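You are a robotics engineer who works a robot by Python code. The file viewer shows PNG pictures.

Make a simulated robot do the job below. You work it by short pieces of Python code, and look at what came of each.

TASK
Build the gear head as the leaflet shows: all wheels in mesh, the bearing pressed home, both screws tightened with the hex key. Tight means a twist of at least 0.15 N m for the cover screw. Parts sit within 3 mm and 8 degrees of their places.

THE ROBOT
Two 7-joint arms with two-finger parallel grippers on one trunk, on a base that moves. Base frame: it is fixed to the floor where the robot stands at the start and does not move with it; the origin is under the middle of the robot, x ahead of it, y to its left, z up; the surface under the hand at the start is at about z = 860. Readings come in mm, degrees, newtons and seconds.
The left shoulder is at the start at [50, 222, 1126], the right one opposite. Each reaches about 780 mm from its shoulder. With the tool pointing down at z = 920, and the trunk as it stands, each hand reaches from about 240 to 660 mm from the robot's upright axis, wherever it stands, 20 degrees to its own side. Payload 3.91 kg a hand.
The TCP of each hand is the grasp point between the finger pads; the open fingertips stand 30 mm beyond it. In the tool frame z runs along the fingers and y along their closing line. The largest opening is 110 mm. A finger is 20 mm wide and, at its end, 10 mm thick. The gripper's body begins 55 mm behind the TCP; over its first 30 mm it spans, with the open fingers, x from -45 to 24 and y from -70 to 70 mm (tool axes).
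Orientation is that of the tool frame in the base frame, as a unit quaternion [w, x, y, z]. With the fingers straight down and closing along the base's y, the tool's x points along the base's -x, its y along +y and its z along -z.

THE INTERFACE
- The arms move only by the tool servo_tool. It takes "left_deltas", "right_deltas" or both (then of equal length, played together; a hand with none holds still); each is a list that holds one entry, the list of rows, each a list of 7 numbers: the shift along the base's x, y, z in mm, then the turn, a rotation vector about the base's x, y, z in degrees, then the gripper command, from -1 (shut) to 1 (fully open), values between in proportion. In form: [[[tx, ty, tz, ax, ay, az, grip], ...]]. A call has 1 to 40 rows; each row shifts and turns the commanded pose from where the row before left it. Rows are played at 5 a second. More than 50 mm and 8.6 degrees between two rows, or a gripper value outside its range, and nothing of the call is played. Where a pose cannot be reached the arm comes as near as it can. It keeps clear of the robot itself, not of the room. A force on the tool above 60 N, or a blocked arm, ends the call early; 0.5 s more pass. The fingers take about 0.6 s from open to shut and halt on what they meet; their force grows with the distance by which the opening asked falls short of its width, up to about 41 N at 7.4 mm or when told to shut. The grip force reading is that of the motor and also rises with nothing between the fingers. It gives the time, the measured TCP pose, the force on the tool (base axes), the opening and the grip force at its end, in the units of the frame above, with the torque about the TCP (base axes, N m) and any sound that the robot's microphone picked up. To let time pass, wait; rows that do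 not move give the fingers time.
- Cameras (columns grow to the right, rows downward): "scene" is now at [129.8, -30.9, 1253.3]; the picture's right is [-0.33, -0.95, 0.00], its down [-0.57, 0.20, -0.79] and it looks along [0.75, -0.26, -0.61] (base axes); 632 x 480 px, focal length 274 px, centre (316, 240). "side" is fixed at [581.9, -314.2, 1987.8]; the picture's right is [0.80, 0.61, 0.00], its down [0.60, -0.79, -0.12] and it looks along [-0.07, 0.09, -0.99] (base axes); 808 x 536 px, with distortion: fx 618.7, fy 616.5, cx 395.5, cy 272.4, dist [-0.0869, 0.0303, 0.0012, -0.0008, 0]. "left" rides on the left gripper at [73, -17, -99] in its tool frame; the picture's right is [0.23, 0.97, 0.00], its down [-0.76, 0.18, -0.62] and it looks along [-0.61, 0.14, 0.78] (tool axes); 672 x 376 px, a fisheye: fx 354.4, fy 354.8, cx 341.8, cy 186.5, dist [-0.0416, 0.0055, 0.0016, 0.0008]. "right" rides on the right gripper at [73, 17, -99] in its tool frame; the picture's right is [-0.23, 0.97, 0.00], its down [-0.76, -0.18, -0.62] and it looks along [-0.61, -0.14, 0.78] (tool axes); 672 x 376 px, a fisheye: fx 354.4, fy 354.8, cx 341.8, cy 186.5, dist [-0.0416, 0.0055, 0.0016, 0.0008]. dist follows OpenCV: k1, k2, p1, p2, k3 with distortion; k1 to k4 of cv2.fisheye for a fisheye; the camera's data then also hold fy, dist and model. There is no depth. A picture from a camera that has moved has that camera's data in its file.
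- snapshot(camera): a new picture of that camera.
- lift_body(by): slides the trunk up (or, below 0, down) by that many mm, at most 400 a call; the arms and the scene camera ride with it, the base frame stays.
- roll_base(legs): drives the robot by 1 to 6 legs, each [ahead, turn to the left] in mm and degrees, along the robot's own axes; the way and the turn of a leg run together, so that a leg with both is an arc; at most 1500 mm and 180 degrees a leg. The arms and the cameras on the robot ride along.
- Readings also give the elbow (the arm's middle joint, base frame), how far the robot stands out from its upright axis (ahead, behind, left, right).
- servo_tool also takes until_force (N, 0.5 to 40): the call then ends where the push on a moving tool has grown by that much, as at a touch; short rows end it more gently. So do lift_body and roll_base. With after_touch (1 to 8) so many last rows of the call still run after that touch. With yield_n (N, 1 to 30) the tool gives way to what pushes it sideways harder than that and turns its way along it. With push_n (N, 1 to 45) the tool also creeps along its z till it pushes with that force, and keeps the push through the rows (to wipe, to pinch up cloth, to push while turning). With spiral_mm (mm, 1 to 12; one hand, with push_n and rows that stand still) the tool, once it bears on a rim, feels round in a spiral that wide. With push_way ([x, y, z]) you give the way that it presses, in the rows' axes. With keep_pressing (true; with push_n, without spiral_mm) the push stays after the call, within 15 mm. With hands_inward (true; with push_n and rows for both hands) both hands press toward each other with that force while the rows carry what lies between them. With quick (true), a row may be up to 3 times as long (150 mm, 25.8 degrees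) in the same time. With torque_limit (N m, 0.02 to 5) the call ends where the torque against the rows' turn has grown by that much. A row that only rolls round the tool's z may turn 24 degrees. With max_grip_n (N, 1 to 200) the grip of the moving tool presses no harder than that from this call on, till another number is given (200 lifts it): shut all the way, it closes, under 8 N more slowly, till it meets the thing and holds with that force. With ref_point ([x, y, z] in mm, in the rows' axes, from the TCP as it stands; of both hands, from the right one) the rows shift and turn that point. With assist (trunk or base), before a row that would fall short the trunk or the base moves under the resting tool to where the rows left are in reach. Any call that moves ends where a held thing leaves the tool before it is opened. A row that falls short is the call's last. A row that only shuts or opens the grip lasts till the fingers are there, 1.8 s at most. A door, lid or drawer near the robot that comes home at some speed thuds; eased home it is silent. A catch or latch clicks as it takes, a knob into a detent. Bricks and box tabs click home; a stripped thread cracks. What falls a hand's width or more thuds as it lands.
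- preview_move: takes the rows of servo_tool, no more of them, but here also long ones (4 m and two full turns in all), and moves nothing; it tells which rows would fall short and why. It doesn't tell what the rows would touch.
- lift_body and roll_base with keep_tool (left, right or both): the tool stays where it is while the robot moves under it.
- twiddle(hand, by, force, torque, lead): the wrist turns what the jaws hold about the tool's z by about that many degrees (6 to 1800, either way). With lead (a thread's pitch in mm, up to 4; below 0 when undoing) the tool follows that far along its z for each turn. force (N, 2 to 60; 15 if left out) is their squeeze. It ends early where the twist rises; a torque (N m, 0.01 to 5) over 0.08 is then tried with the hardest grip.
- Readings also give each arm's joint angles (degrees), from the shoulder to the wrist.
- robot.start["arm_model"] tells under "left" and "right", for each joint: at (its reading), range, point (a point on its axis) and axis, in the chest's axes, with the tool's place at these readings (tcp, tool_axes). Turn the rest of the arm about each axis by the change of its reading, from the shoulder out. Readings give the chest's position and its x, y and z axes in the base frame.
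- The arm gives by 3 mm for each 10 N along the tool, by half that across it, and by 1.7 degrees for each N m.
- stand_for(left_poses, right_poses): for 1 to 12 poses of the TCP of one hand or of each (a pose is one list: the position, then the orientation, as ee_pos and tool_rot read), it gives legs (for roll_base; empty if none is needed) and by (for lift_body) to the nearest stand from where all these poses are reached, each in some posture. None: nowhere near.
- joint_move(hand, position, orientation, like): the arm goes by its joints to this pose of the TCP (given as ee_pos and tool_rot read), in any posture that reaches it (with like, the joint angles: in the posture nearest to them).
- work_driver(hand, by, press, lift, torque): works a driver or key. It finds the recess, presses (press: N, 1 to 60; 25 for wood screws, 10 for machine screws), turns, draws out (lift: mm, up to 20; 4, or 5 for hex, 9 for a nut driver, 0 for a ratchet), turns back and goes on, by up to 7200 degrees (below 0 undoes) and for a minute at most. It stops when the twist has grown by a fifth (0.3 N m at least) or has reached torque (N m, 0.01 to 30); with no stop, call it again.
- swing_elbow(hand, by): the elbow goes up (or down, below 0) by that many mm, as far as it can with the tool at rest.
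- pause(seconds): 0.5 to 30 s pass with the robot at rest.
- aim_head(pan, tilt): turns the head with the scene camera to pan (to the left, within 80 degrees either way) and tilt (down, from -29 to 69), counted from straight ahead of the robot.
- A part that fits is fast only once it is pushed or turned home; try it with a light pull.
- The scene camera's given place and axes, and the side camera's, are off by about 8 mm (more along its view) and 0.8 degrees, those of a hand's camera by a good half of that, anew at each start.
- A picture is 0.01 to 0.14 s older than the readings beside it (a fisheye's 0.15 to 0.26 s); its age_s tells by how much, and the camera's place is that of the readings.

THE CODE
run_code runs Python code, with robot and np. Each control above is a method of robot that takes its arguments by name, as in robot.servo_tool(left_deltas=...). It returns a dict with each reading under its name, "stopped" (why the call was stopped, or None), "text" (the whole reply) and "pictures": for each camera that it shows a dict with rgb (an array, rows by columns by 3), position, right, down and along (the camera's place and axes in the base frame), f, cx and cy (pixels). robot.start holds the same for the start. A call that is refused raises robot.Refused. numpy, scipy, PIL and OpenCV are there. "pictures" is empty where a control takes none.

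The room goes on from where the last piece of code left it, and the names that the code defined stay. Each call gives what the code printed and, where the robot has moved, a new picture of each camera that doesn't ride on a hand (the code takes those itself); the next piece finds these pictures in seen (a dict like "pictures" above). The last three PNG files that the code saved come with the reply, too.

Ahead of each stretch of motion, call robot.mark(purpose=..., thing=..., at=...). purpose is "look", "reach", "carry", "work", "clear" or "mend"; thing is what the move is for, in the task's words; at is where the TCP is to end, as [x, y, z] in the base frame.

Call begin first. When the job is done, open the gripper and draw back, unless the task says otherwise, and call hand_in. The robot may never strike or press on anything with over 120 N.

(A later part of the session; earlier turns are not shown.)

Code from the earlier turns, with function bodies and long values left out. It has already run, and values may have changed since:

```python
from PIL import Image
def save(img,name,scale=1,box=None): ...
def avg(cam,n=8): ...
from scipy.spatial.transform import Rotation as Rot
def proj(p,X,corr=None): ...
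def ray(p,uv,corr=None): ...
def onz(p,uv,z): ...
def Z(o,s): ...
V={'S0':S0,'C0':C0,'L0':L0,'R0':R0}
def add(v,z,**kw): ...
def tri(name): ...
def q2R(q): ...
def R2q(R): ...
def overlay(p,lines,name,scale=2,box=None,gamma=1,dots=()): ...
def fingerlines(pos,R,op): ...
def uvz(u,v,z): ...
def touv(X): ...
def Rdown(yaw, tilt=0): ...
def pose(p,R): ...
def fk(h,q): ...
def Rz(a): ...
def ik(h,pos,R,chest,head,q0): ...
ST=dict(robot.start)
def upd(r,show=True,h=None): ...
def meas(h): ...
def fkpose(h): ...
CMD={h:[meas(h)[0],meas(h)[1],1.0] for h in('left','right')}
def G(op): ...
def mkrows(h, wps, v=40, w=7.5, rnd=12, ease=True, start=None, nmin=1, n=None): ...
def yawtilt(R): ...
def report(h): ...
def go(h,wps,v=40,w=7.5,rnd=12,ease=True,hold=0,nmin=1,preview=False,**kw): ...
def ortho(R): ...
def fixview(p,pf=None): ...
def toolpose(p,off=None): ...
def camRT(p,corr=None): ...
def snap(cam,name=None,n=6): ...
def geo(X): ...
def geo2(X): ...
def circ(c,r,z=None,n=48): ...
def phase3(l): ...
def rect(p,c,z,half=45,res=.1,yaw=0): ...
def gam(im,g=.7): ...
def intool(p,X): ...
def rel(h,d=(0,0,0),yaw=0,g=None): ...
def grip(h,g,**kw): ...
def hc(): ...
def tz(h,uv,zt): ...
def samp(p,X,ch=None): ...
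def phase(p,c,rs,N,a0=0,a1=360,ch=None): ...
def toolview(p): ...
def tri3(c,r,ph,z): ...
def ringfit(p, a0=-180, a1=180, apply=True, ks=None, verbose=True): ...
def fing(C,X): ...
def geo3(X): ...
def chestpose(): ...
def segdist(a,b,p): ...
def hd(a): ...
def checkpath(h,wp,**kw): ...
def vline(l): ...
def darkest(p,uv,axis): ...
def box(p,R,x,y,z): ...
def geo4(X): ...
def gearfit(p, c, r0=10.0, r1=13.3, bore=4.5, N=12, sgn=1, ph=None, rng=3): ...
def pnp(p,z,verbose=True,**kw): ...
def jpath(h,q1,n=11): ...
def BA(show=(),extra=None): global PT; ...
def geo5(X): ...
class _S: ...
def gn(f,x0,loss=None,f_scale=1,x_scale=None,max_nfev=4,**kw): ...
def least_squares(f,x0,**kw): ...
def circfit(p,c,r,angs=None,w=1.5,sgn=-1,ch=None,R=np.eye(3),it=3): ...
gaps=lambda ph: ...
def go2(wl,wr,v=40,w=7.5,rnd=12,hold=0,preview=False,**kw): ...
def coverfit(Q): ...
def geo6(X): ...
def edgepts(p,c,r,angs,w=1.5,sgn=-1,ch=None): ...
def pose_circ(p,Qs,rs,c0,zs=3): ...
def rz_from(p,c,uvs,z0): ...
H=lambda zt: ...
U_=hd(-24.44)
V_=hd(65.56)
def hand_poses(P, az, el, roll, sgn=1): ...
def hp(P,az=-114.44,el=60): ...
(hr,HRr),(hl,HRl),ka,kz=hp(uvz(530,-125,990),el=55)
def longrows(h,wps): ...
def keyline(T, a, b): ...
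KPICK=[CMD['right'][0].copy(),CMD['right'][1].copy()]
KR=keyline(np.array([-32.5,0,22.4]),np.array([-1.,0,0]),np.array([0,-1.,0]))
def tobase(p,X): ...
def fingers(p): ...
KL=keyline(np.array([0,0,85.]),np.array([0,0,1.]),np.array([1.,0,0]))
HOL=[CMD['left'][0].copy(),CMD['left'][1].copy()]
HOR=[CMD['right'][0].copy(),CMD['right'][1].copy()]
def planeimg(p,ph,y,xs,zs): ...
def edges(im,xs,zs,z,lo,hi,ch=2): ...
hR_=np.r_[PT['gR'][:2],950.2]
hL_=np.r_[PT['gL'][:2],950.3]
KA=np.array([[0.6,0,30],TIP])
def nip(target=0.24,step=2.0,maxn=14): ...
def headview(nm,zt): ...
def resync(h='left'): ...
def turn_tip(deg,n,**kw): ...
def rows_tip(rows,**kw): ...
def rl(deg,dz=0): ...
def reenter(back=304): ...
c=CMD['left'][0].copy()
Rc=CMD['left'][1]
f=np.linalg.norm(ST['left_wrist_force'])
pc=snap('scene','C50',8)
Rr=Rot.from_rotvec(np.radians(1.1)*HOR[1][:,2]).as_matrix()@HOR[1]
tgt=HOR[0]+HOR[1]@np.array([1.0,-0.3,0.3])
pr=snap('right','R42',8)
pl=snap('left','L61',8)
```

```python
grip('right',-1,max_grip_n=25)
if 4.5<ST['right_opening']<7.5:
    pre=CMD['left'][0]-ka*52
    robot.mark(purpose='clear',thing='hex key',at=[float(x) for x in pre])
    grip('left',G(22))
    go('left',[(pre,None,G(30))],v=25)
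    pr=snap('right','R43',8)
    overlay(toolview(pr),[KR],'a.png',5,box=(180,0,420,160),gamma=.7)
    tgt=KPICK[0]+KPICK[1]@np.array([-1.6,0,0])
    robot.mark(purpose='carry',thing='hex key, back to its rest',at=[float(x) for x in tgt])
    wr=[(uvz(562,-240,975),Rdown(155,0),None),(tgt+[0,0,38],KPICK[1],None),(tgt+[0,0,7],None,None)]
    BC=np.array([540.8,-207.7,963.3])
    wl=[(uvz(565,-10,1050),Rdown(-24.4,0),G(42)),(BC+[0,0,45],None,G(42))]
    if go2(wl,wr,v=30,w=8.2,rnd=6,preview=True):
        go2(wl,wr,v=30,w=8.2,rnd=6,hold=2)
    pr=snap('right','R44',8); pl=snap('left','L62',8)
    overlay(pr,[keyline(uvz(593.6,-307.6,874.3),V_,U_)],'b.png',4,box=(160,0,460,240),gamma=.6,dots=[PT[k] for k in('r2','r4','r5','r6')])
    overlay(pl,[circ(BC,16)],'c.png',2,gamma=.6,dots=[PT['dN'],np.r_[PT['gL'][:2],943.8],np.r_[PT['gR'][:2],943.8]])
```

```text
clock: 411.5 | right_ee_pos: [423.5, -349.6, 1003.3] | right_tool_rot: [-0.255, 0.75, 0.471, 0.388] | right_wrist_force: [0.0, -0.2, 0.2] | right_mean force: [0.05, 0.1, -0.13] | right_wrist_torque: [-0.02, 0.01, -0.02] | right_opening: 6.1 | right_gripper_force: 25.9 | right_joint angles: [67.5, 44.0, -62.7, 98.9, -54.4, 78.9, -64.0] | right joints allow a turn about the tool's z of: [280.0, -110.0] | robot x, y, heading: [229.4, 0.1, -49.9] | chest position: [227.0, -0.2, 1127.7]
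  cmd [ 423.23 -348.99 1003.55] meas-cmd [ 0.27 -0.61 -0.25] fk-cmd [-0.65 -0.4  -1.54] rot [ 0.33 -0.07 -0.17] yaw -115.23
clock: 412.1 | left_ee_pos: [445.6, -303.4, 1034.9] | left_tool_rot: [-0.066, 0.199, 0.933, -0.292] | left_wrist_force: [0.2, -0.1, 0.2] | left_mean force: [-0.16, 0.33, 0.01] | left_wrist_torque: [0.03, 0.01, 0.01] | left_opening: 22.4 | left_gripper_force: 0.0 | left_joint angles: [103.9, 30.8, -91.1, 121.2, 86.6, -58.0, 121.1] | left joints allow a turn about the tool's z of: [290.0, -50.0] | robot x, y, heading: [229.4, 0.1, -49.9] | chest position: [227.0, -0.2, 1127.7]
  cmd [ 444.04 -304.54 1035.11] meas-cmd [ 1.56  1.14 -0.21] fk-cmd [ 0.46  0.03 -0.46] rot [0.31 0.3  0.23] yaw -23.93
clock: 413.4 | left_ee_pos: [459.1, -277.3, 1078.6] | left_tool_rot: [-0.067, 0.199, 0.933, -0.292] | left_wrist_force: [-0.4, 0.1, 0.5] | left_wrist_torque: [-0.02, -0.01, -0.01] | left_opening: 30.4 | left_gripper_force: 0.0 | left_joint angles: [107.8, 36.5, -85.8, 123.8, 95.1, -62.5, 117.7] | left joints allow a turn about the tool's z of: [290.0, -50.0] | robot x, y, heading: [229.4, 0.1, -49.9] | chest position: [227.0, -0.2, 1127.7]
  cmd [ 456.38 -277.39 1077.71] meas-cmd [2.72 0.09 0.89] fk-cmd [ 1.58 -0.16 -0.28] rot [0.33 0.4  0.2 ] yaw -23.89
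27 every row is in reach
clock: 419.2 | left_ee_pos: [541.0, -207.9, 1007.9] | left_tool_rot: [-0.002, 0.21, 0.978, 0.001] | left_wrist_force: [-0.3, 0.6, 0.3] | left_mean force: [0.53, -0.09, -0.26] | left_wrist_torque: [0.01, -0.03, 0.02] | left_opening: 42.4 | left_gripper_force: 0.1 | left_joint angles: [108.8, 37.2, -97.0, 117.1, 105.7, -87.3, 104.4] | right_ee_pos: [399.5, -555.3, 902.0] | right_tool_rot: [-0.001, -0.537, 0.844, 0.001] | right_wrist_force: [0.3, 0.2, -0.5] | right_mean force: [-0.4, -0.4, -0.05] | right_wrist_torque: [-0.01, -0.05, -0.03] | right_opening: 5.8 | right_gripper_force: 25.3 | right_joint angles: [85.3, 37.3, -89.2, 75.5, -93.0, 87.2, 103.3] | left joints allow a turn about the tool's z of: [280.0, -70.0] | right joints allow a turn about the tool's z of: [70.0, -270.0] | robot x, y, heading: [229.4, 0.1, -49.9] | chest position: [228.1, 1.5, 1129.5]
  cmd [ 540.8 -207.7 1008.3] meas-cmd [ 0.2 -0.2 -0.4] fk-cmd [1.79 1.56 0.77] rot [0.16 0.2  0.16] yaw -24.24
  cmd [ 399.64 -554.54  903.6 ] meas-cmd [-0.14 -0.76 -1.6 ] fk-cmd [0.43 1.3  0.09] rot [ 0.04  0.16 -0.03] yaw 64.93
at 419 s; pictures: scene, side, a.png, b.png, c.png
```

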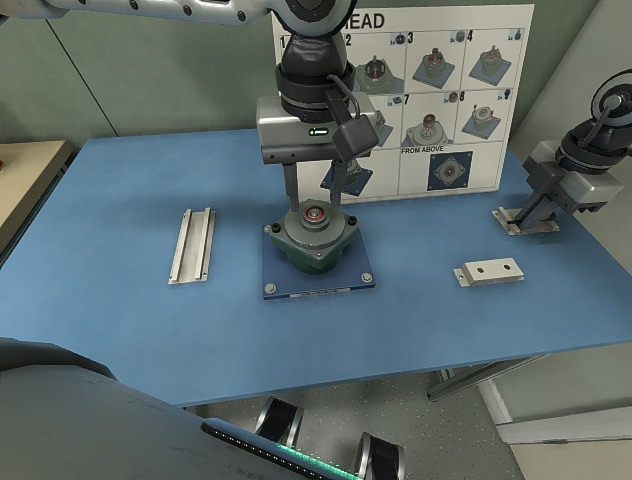

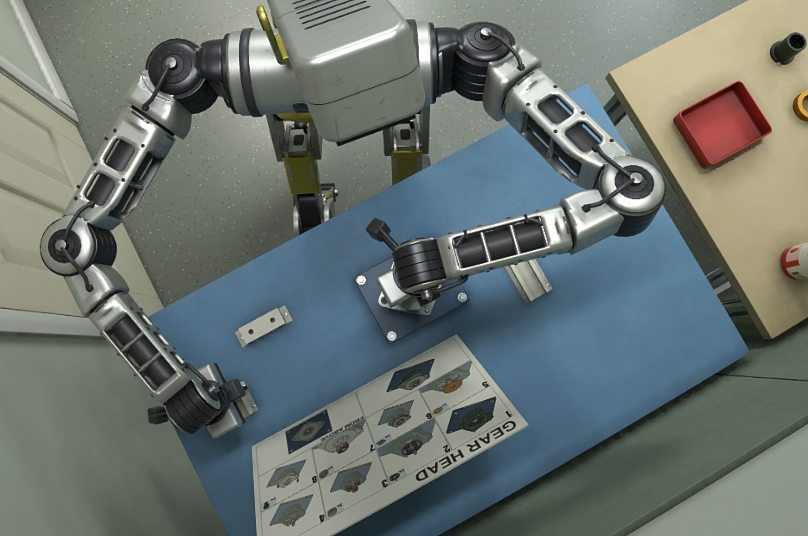

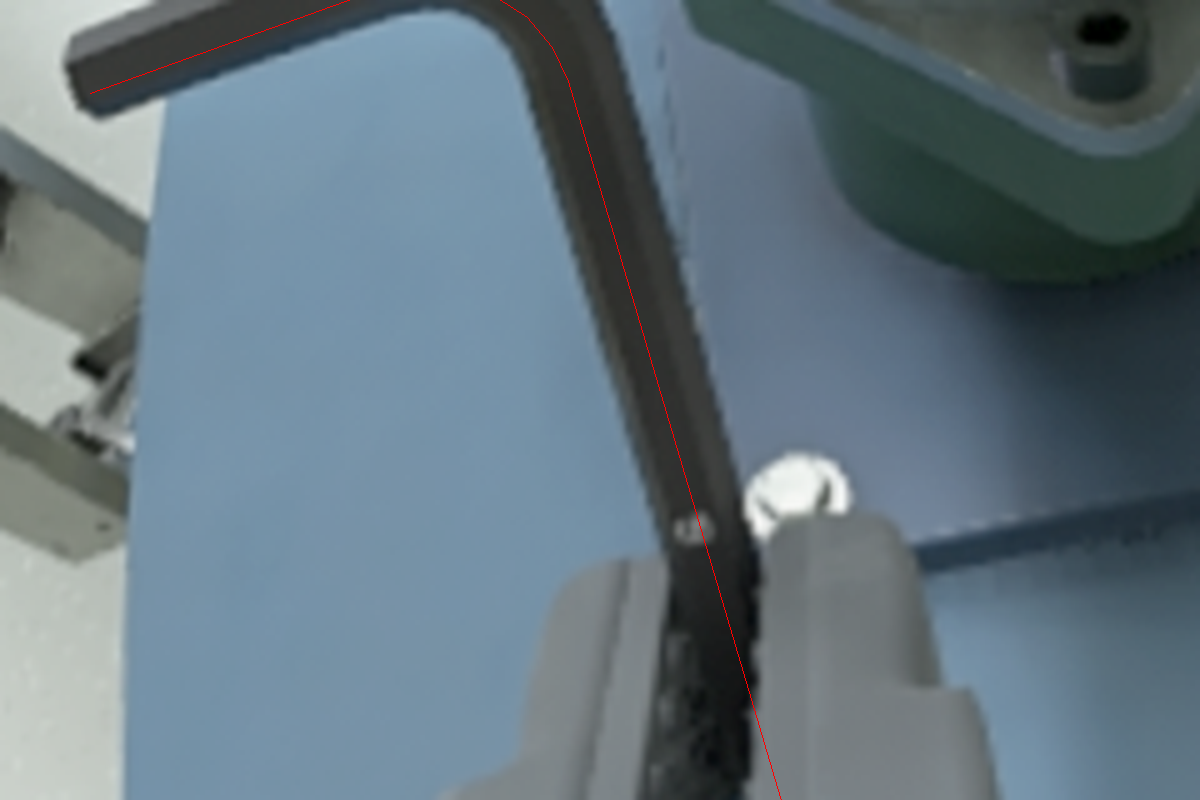

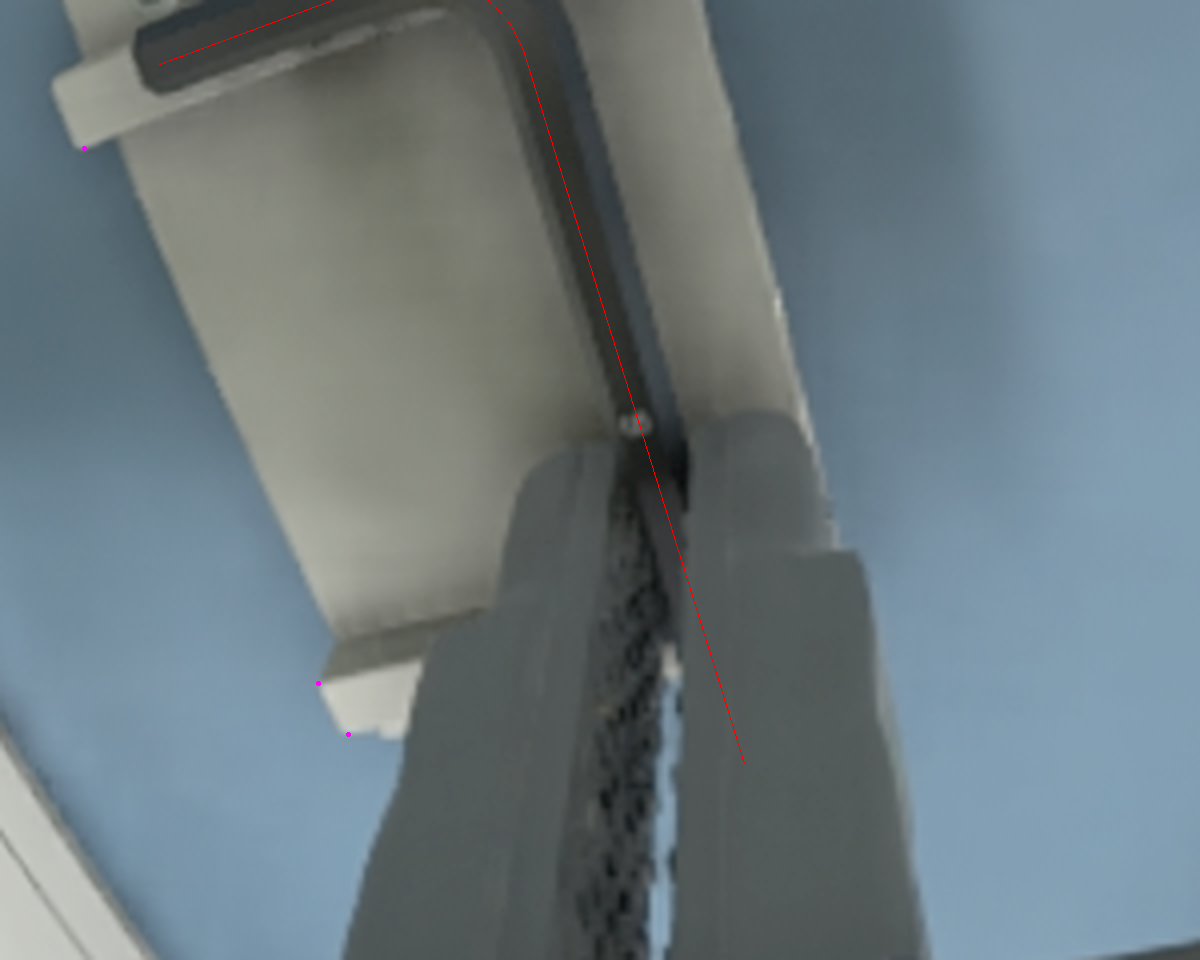

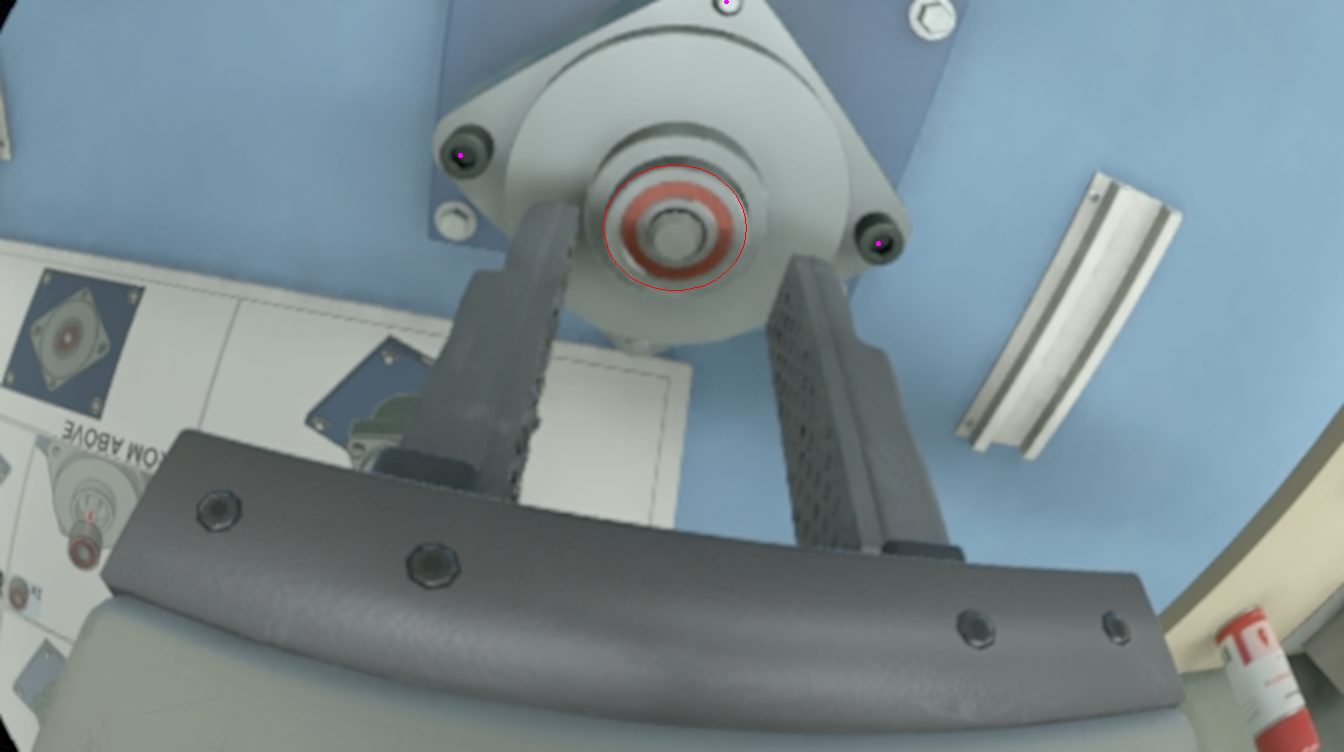

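```python
r=go('right',[rel('right',(0,0,-9))],v=1.8,ease=False,until_force=2)
if r['stopped'] and meas('right')[0][2]<900:
    c=CMD['right'][0].copy(); out=c+[0,0,95]-55*U_
    robot.mark(purpose='clear',thing='hex key',at=[float(x) for x in out])
    grip('right',G(22))
    go('right',[(c+[0,0,35],None,None),(out,None,G(40))],v=25,rnd=6,hold=1)
ps=snap('side','S30',8); pc=snap('scene','C51',8); pr=snap('right','R45',6); pl=snap('left','L63',8)
a=gam(V['C23']['rgb'][195:245,485:565],.7); b=gam(pc['rgb'][195:245,485:565],.7)
Image.fromarray(np.hstack([a,b])).resize((160*8,50*8),Image.LANCZOS).save('a.png')
overlay(pr,[keyline(uvz(593.6,-307.6,874.3),V_,U_)],'b.png',2,gamma=.6)
overlay(pl,[circ(BC,16)],'c.png',5,box=(210,0,470,180),gamma=.6,dots=[PT['dN'],np.r_[PT['gL'][:2],943.8],np.r_[PT['gR'][:2],943.8],PT['bBR']])
```

```text
clock: 420.7 | right_ee_pos: [399.0, -555.6, 897.8] | right_tool_rot: [-0.001, -0.537, 0.844, 0.001] | right_wrist_force: [0.4, 0.2, 0.4] | right_wrist_torque: [-0.04, 0.0, -0.02] | right_opening: 5.8 | right_gripper_force: 24.9 | right_joint angles: [84.8, 37.3, -89.4, 75.3, -93.3, 86.6, 103.1] | right joints allow a turn about the tool's z of: [70.0, -270.0] | robot x, y, heading: [229.4, 0.1, -49.9] | chest position: [228.1, 1.6, 1129.4] | stopped in row 5 (right hand): the force on the tool changed by as much as was asked; the commanded pose now lies on the row's line, as far along as the tool got
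  cmd [ 399.64 -554.54  894.6 ] meas-cmd [-0.64 -1.06  3.2 ] fk-cmd [-0.11  0.64  3.67] rot [ 0.04  0.16 -0.03] yaw 64.93
STOPPED stopped in row 5 (right hand): the force on the tool changed by as much as was asked; the commanded pose now lies on the row's line, as far along as the tool got
clock: 421.7 | right_ee_pos: [399.0, -555.6, 897.8] | right_tool_rot: [-0.001, -0.537, 0.844, 0.001] | right_wrist_force: [-0.1, -0.5, -0.7] | right_mean force: [-0.1, 0.26, 0.0] | right_wrist_torque: [0.02, -0.02, -0.01] | right_opening: 21.7 | right_gripper_force: 0.1 | right_joint angles: [84.8, 37.3, -89.4, 75.3, -93.3, 86.6, 103.1] | right joints allow a turn about the tool's z of: [70.0, -270.0] | robot x, y, heading: [229.4, 0.1, -49.9] | chest position: [228.1, 1.5, 1129.5]
  cmd [ 399.26 -554.75  898.03] meas-cmd [-0.26 -0.85 -0.23] fk-cmd [0.24 0.7  0.33] rot [ 0.04  0.16 -0.03] yaw 64.93
clock: 423.7 | right_ee_pos: [348.9, -532.2, 993.8] | right_tool_rot: [-0.001, -0.535, 0.845, -0.002] | right_wrist_force: [-0.6, -0.2, -0.2] | right_wrist_torque: [0.02, 0.0, -0.05] | right_opening: 40.9 | right_gripper_force: 0.0 | right_joint angles: [93.4, 47.9, -84.8, 91.0, -87.7, 97.7, 108.6] | right joints allow a turn about the tool's z of: [60.0, -280.0] | robot x, y, heading: [229.4, 0.1, -49.9] | chest position: [228.1, 1.5, 1129.5]
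  cmd [ 349.19 -531.99  993.03] meas-cmd [-0.29 -0.21  0.77] fk-cmd [-0.29  1.81  0.33] rot [-0.25 -0.03 -0.28] yaw 64.68
at 424 s; pictures: scene, side, a.png, b.png, c.png
```

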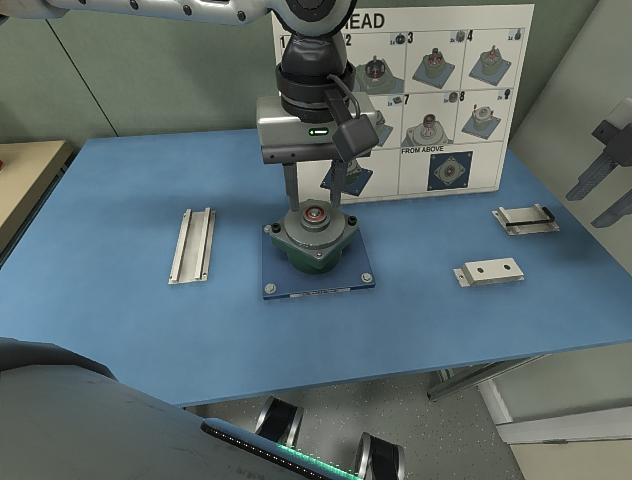

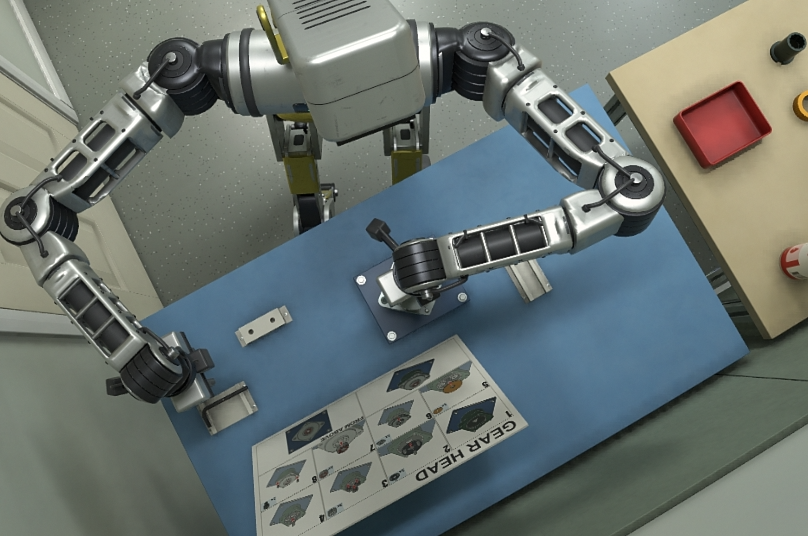

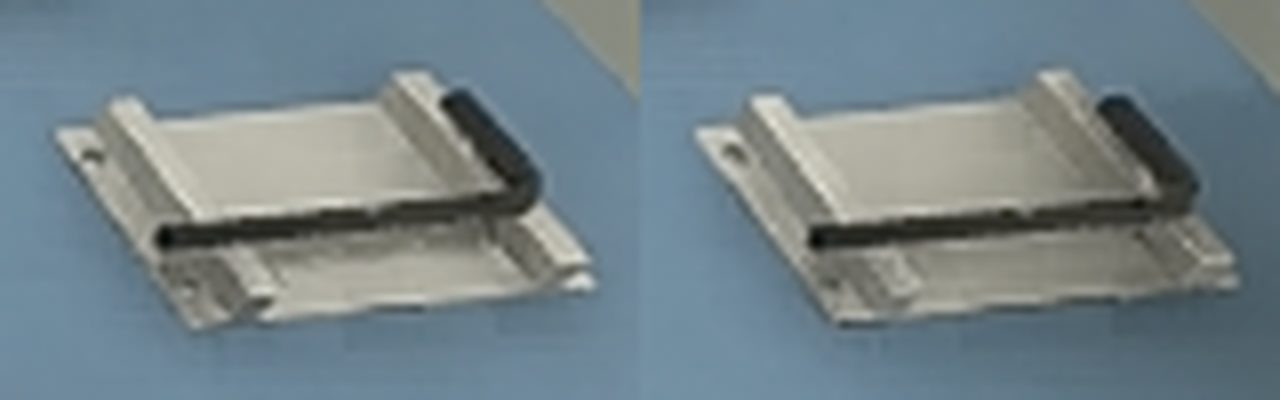

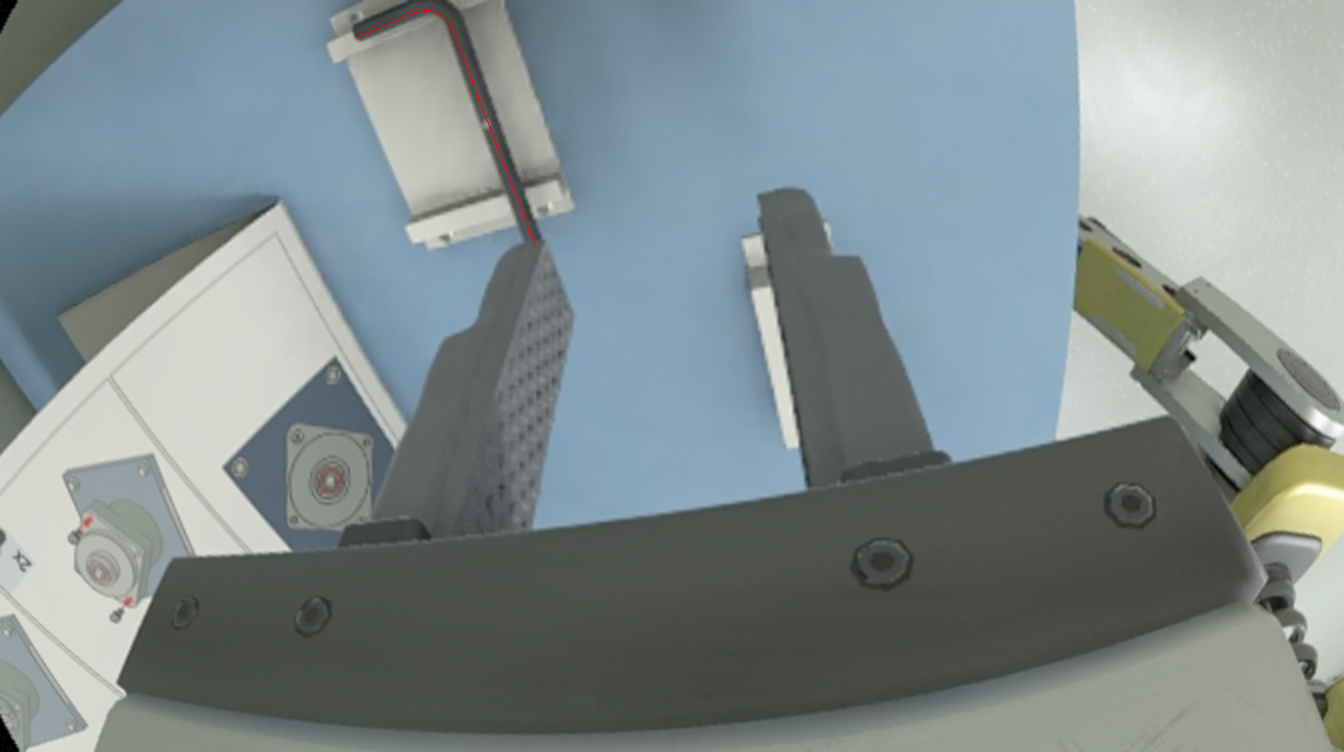

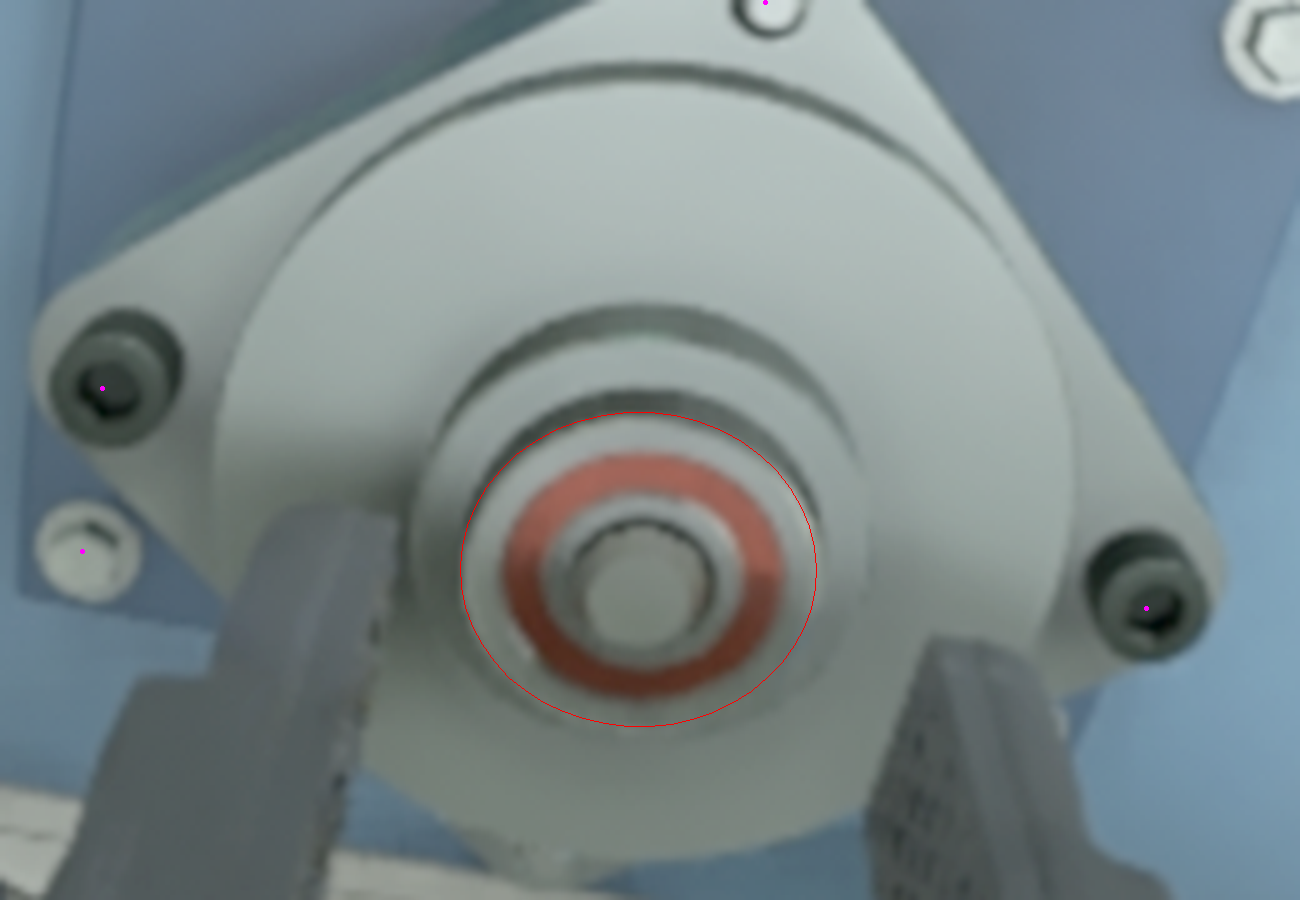

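```python
PT['sL']=np.r_[PT['gL'][:2],943.8]
pnp(pl,Z((210,0),5),sR=(109,389,.4),sL=(1151,609,.4),bBR=(87,553,.5),dN=(769,6,.6))
g=intool(pl,BC); print(g)
tgt=CMD['left'][0]+CMD['left'][1]@(g-[0,0,25.6])
robot.mark(purpose='reach',thing='bearing',at=[float(x) for x in tgt])
go('left',[(tgt,None,G(38))],v=9)
grip('left',-1,max_grip_n=22)
p0=snap('left','L64',8); f0=np.array(ST['left_mean force'])
robot.mark(purpose='work',thing='bearing (light pull to check the fit)',at=[float(x) for x in tgt+[0,0,1.5]])
go('left',[rel('left',(0,0,1.3+0.3*f0[2]))],nmin=2,ease=False,hold=2)
p1=snap('left','L65',8)
ims=[gam(p['rgb'][60:200,260:420],.6) for p in(p0,p1)]
Image.fromarray(np.hstack(ims)).resize((320*4,140*4),Image.LANCZOS).save('a.png')
```

```text
off [-0.35 -0.45  0.25 -0.    0.01 -0.03] res [-0.17  0.3  -0.34  0.09 -0.25 -0.37  0.65 -0.35] tool [ 541.45 -207.96 1009.35]
[ 0.44 -0.11 46.05]
clock: 424.8 | left_ee_pos: [540.0, -209.0, 989.5] | left_tool_rot: [-0.002, 0.21, 0.978, 0.001] | left_wrist_force: [-0.5, 0.3, 0.8] | left_wrist_torque: [-0.02, -0.01, -0.01] | left_opening: 39.6 | left_gripper_force: 0.1 | left_joint angles: [106.6, 37.0, -98.4, 117.9, 102.8, -85.4, 105.2] | left joints allow a turn about the tool's z of: [280.0, -70.0] | robot x, y, heading: [229.4, 0.1, -49.9] | chest position: [228.1, 1.5, 1129.5]
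  cmd [ 540.36 -207.62  987.85] meas-cmd [-0.36 -1.38  1.65] fk-cmd [1.16 0.68 1.39] rot [0.16 0.2  0.16] yaw -24.24
clock: 425.6 | left_ee_pos: [540.3, -208.5, 989.4] | left_tool_rot: [-0.002, 0.21, 0.978, 0.002] | left_wrist_force: [0.7, 0.1, -0.3] | left_mean force: [0.27, 0.43, 0.01] | left_wrist_torque: [-0.02, 0.02, -0.01] | left_opening: 31.2 | left_gripper_force: 19.8 | left_joint angles: [106.6, 37.0, -98.4, 117.9, 102.8, -85.5, 105.2] | left joints allow a turn about the tool's z of: [280.0, -70.0] | robot x, y, heading: [229.4, 0.1, -49.9] | chest position: [228.1, 1.6, 1129.5]
  cmd [ 540.36 -207.62  987.85] meas-cmd [-0.06 -0.88  1.55] fk-cmd [1.37 1.04 1.39] rot [0.27 0.18 0.16] yaw -24.24
clock: 426.5 | left_ee_pos: [540.3, -208.5, 989.4] | left_tool_rot: [-0.002, 0.21, 0.978, 0.002] | left_wrist_force: [-1.3, 0.1, -3.0] | left_mean force: [0.29, -0.21, -2.44] | left_wrist_torque: [-0.02, -0.01, -0.01] | left_opening: 31.2 | left_gripper_force: 19.4 | left_joint angles: [106.6, 37.1, -98.4, 118.0, 102.8, -85.5, 105.2] | left joints allow a turn about the tool's z of: [280.0, -70.0] | robot x, y, heading: [229.4, 0.1, -49.9] | chest position: [228.2, 1.4, 1129.4]
  cmd [ 540.36 -207.62  989.15] meas-cmd [-0.06 -0.88  0.25] fk-cmd [ 1.56  1.36 -0.14] rot [0.27 0.18 0.16] yaw -24.24
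at 427 s; pictures: scene, side, a.png
```

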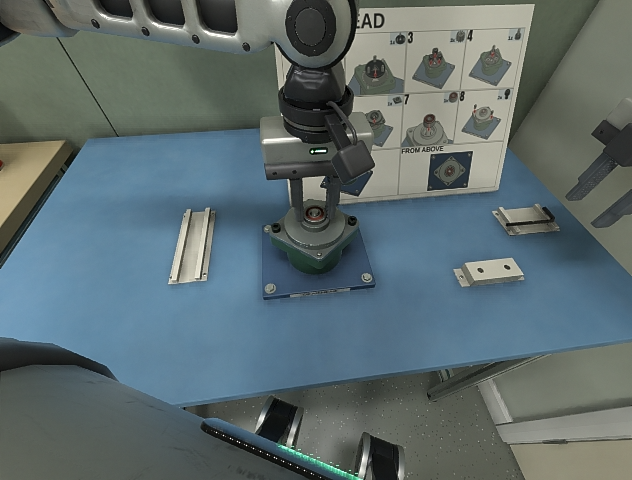

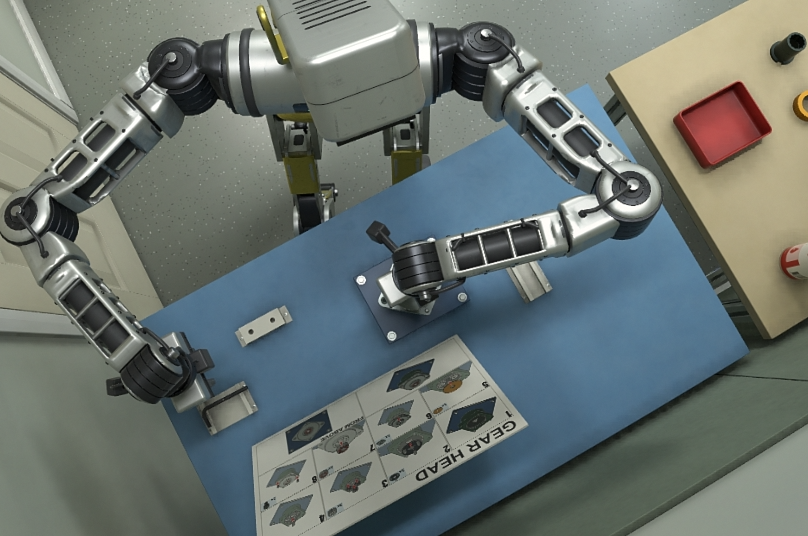

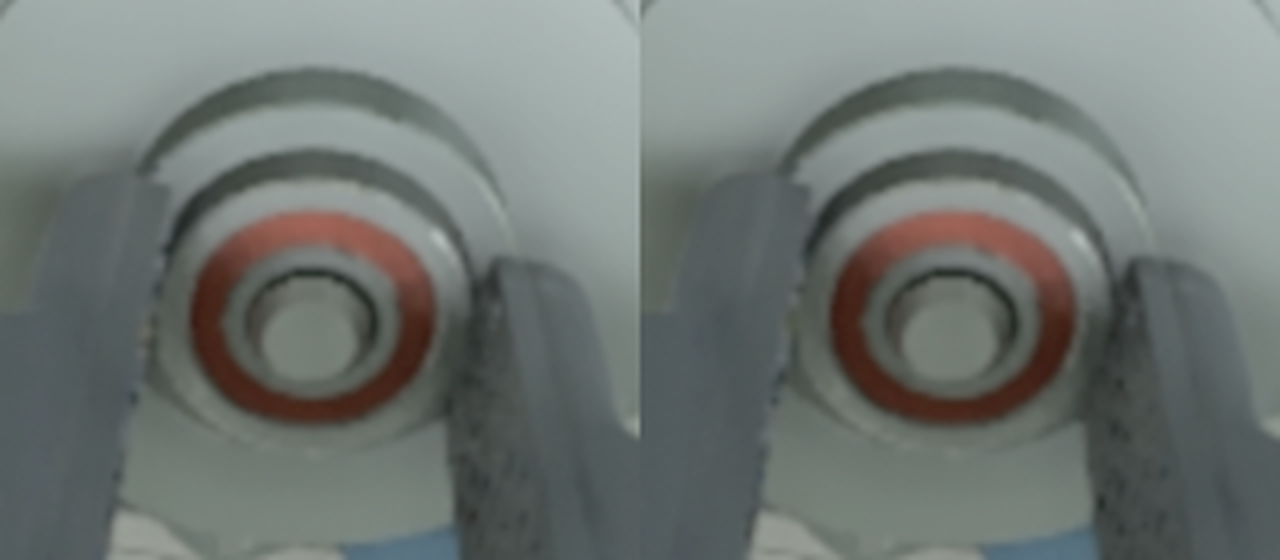

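```python
c=CMD['left'][0].copy(); out=uvz(560,200,1055)
robot.mark(purpose='clear',thing='gear head',at=[float(x) for x in out])
grip('left',G(46))
go('left',[(c+[0,0,40],None,None),(out,None,G(60))],v=30,rnd=7,hold=1)
pc=snap('scene','C52',10); ps=snap('side','S31',10); pl=snap('left','L66',8)
L=[circ(hL_,6.5,943.8),circ(hR_,6.5,943.8),circ(BC,16)]
overlay(pc,L,'a.png',10,box=(255,185,380,305),gamma=.7)
overlay(pl,[],'b.png',2,gamma=.6)
Image.fromarray(np.vstack([V['S0']['rgb'],ps['rgb']])).save('c.png')
```

```text
clock: 427.1 | left_ee_pos: [541.2, -208.5, 988.6] | left_tool_rot: [-0.002, 0.21, 0.978, 0.002] | left_wrist_force: [-0.5, -0.3, 0.2] | left_mean force: [0.09, 0.27, -1.37] | left_wrist_torque: [0.01, 0.03, 0.01] | left_opening: 45.9 | left_gripper_force: 0.0 | left_joint angles: [106.7, 37.1, -98.3, 117.9, 103.0, -85.6, 105.1] | left joints allow a turn about the tool's z of: [280.0, -70.0] | robot x, y, heading: [229.4, 0.1, -49.9] | chest position: [228.1, 1.5, 1129.5]
  cmd [ 540.36 -207.62  989.15] meas-cmd [ 0.84 -0.88 -0.55] fk-cmd [1.51 1.33 1.17] rot [0.27 0.18 0.16] yaw -24.24
clock: 429.7 | left_ee_pos: [591.6, -50.1, 1056.4] | left_tool_rot: [-0.002, 0.211, 0.977, 0.001] | left_wrist_force: [-0.8, 0.2, -0.5] | left_wrist_torque: [-0.04, 0.02, -0.01] | left_opening: 61.0 | left_gripper_force: 0.0 | left_joint angles: [117.7, 72.2, -89.9, 136.6, 115.7, -101.7, 92.8] | left joints allow a turn about the tool's z of: [270.0, -80.0] | robot x, y, heading: [229.4, 0.1, -49.9] | chest position: [228.1, 1.5, 1129.4]
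  cmd [ 592.57  -49.62 1055.  ] meas-cmd [-0.97 -0.48  1.4 ] fk-cmd [0.73 1.62 2.14] rot [0.16 0.2  0.03] yaw -24.37
at 430 s; pictures: scene, side, a.png, b.png, c.png
```

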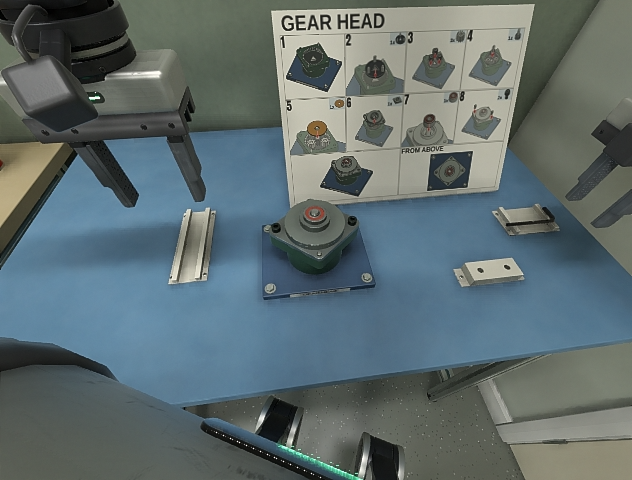

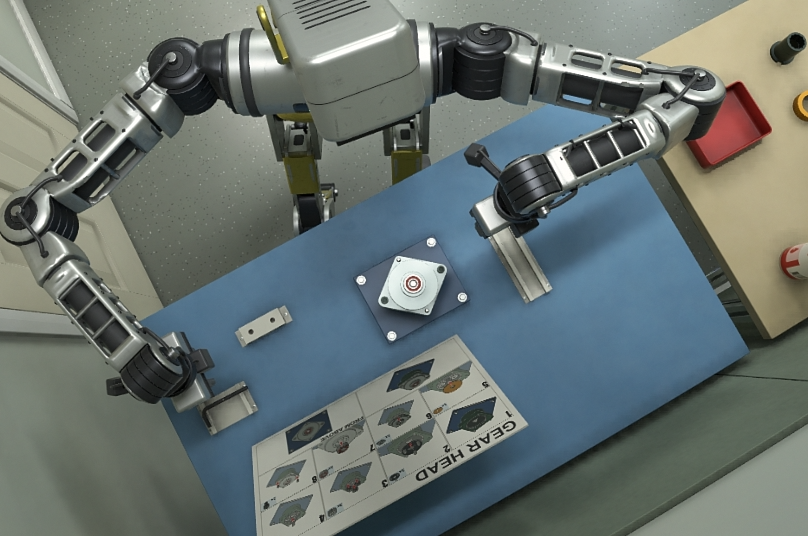

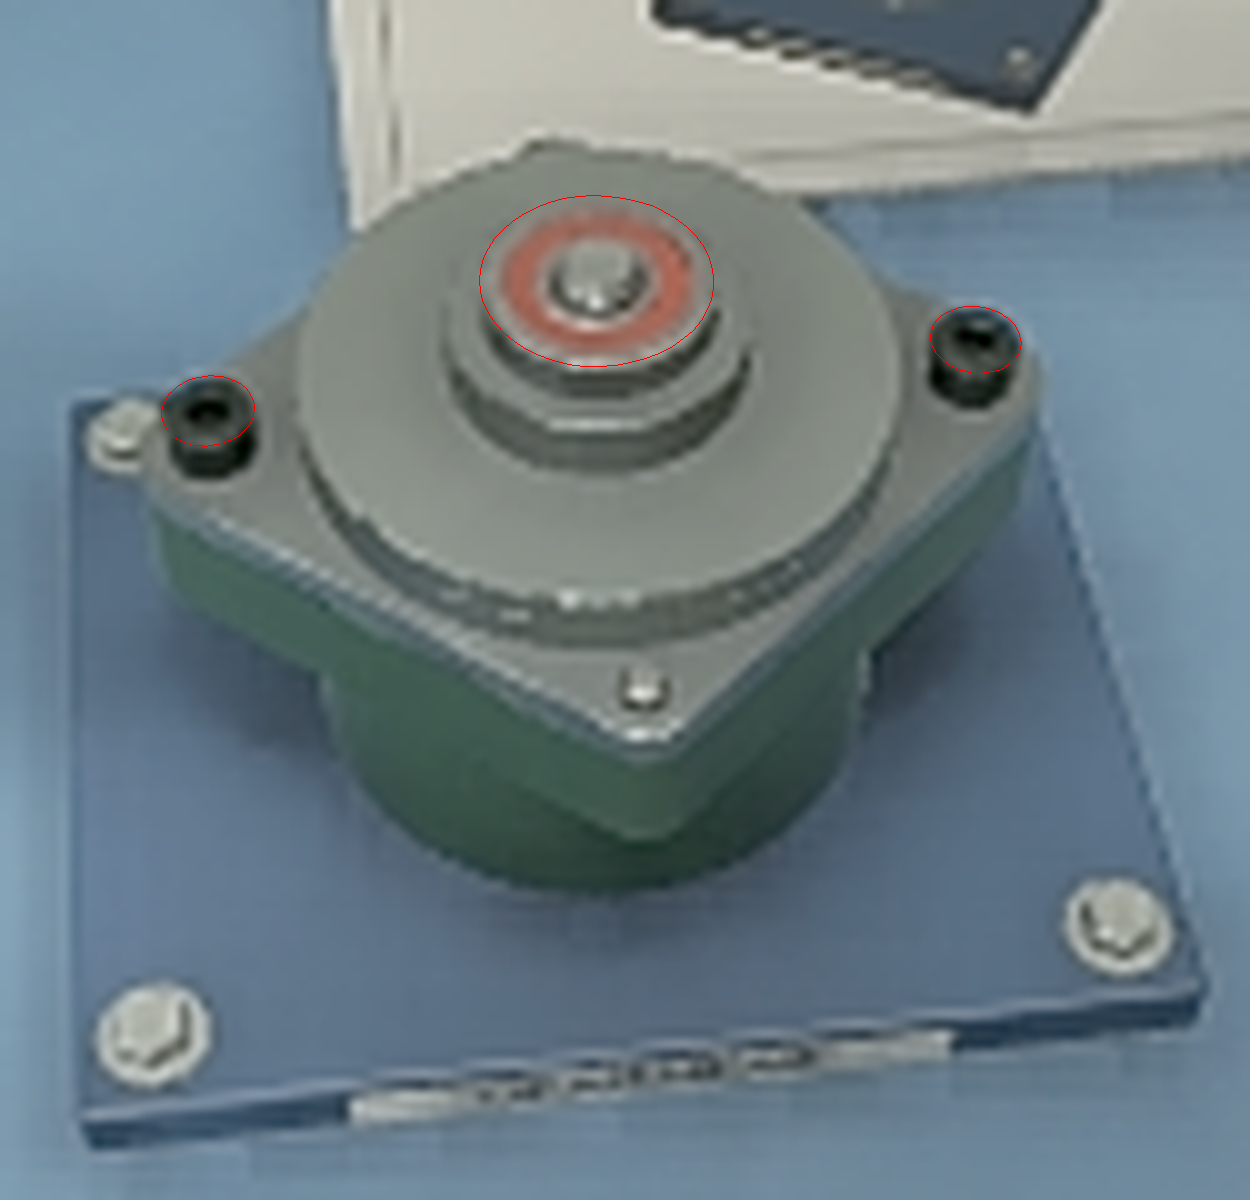

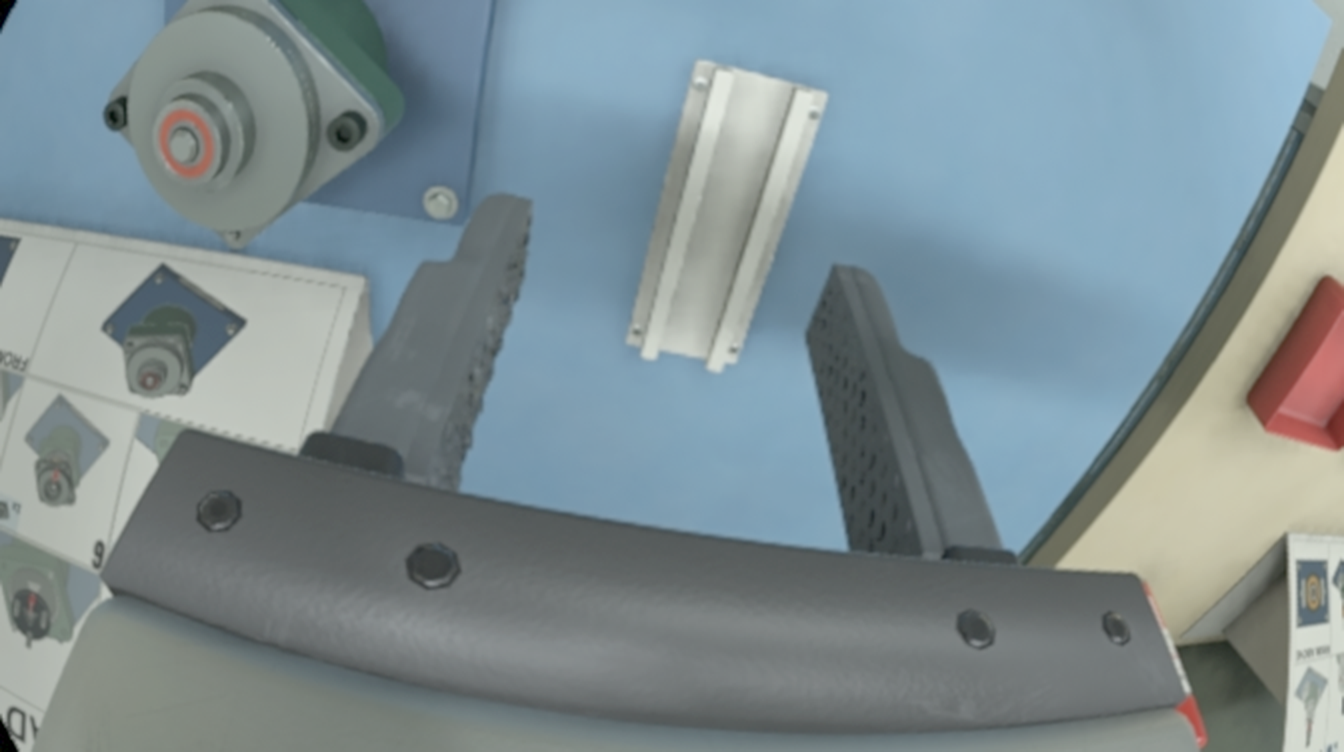

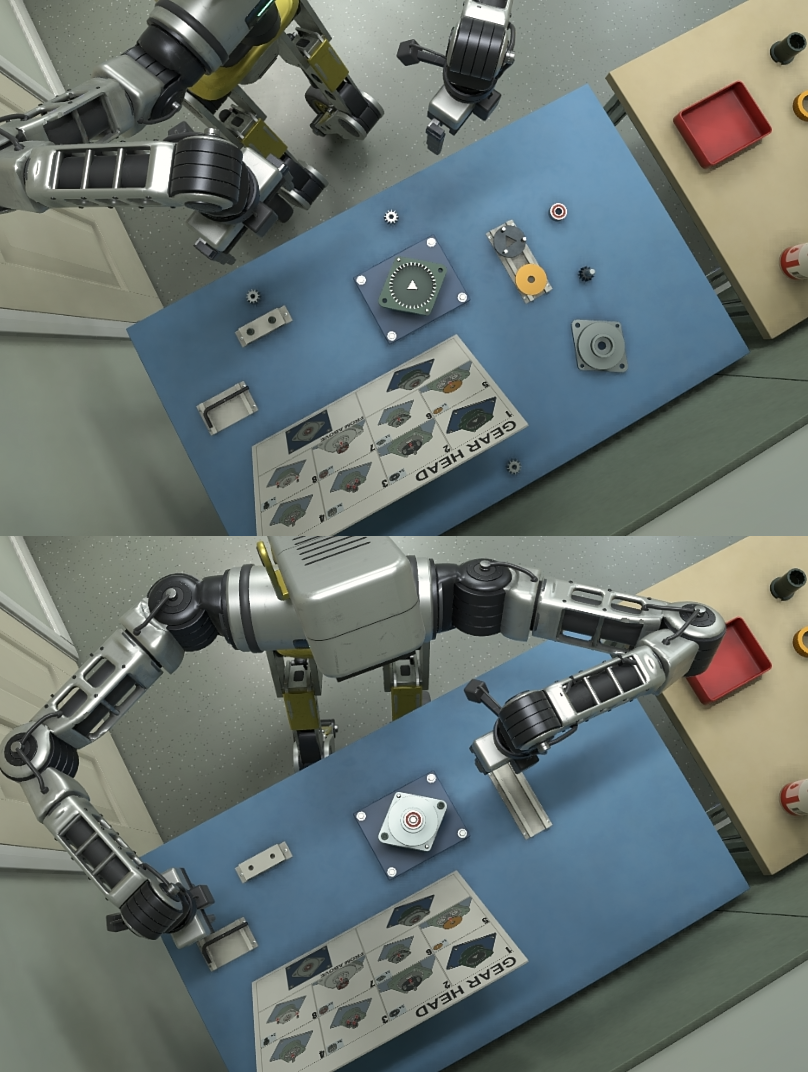

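Request:
hand_in()

```text
Handed in.
```

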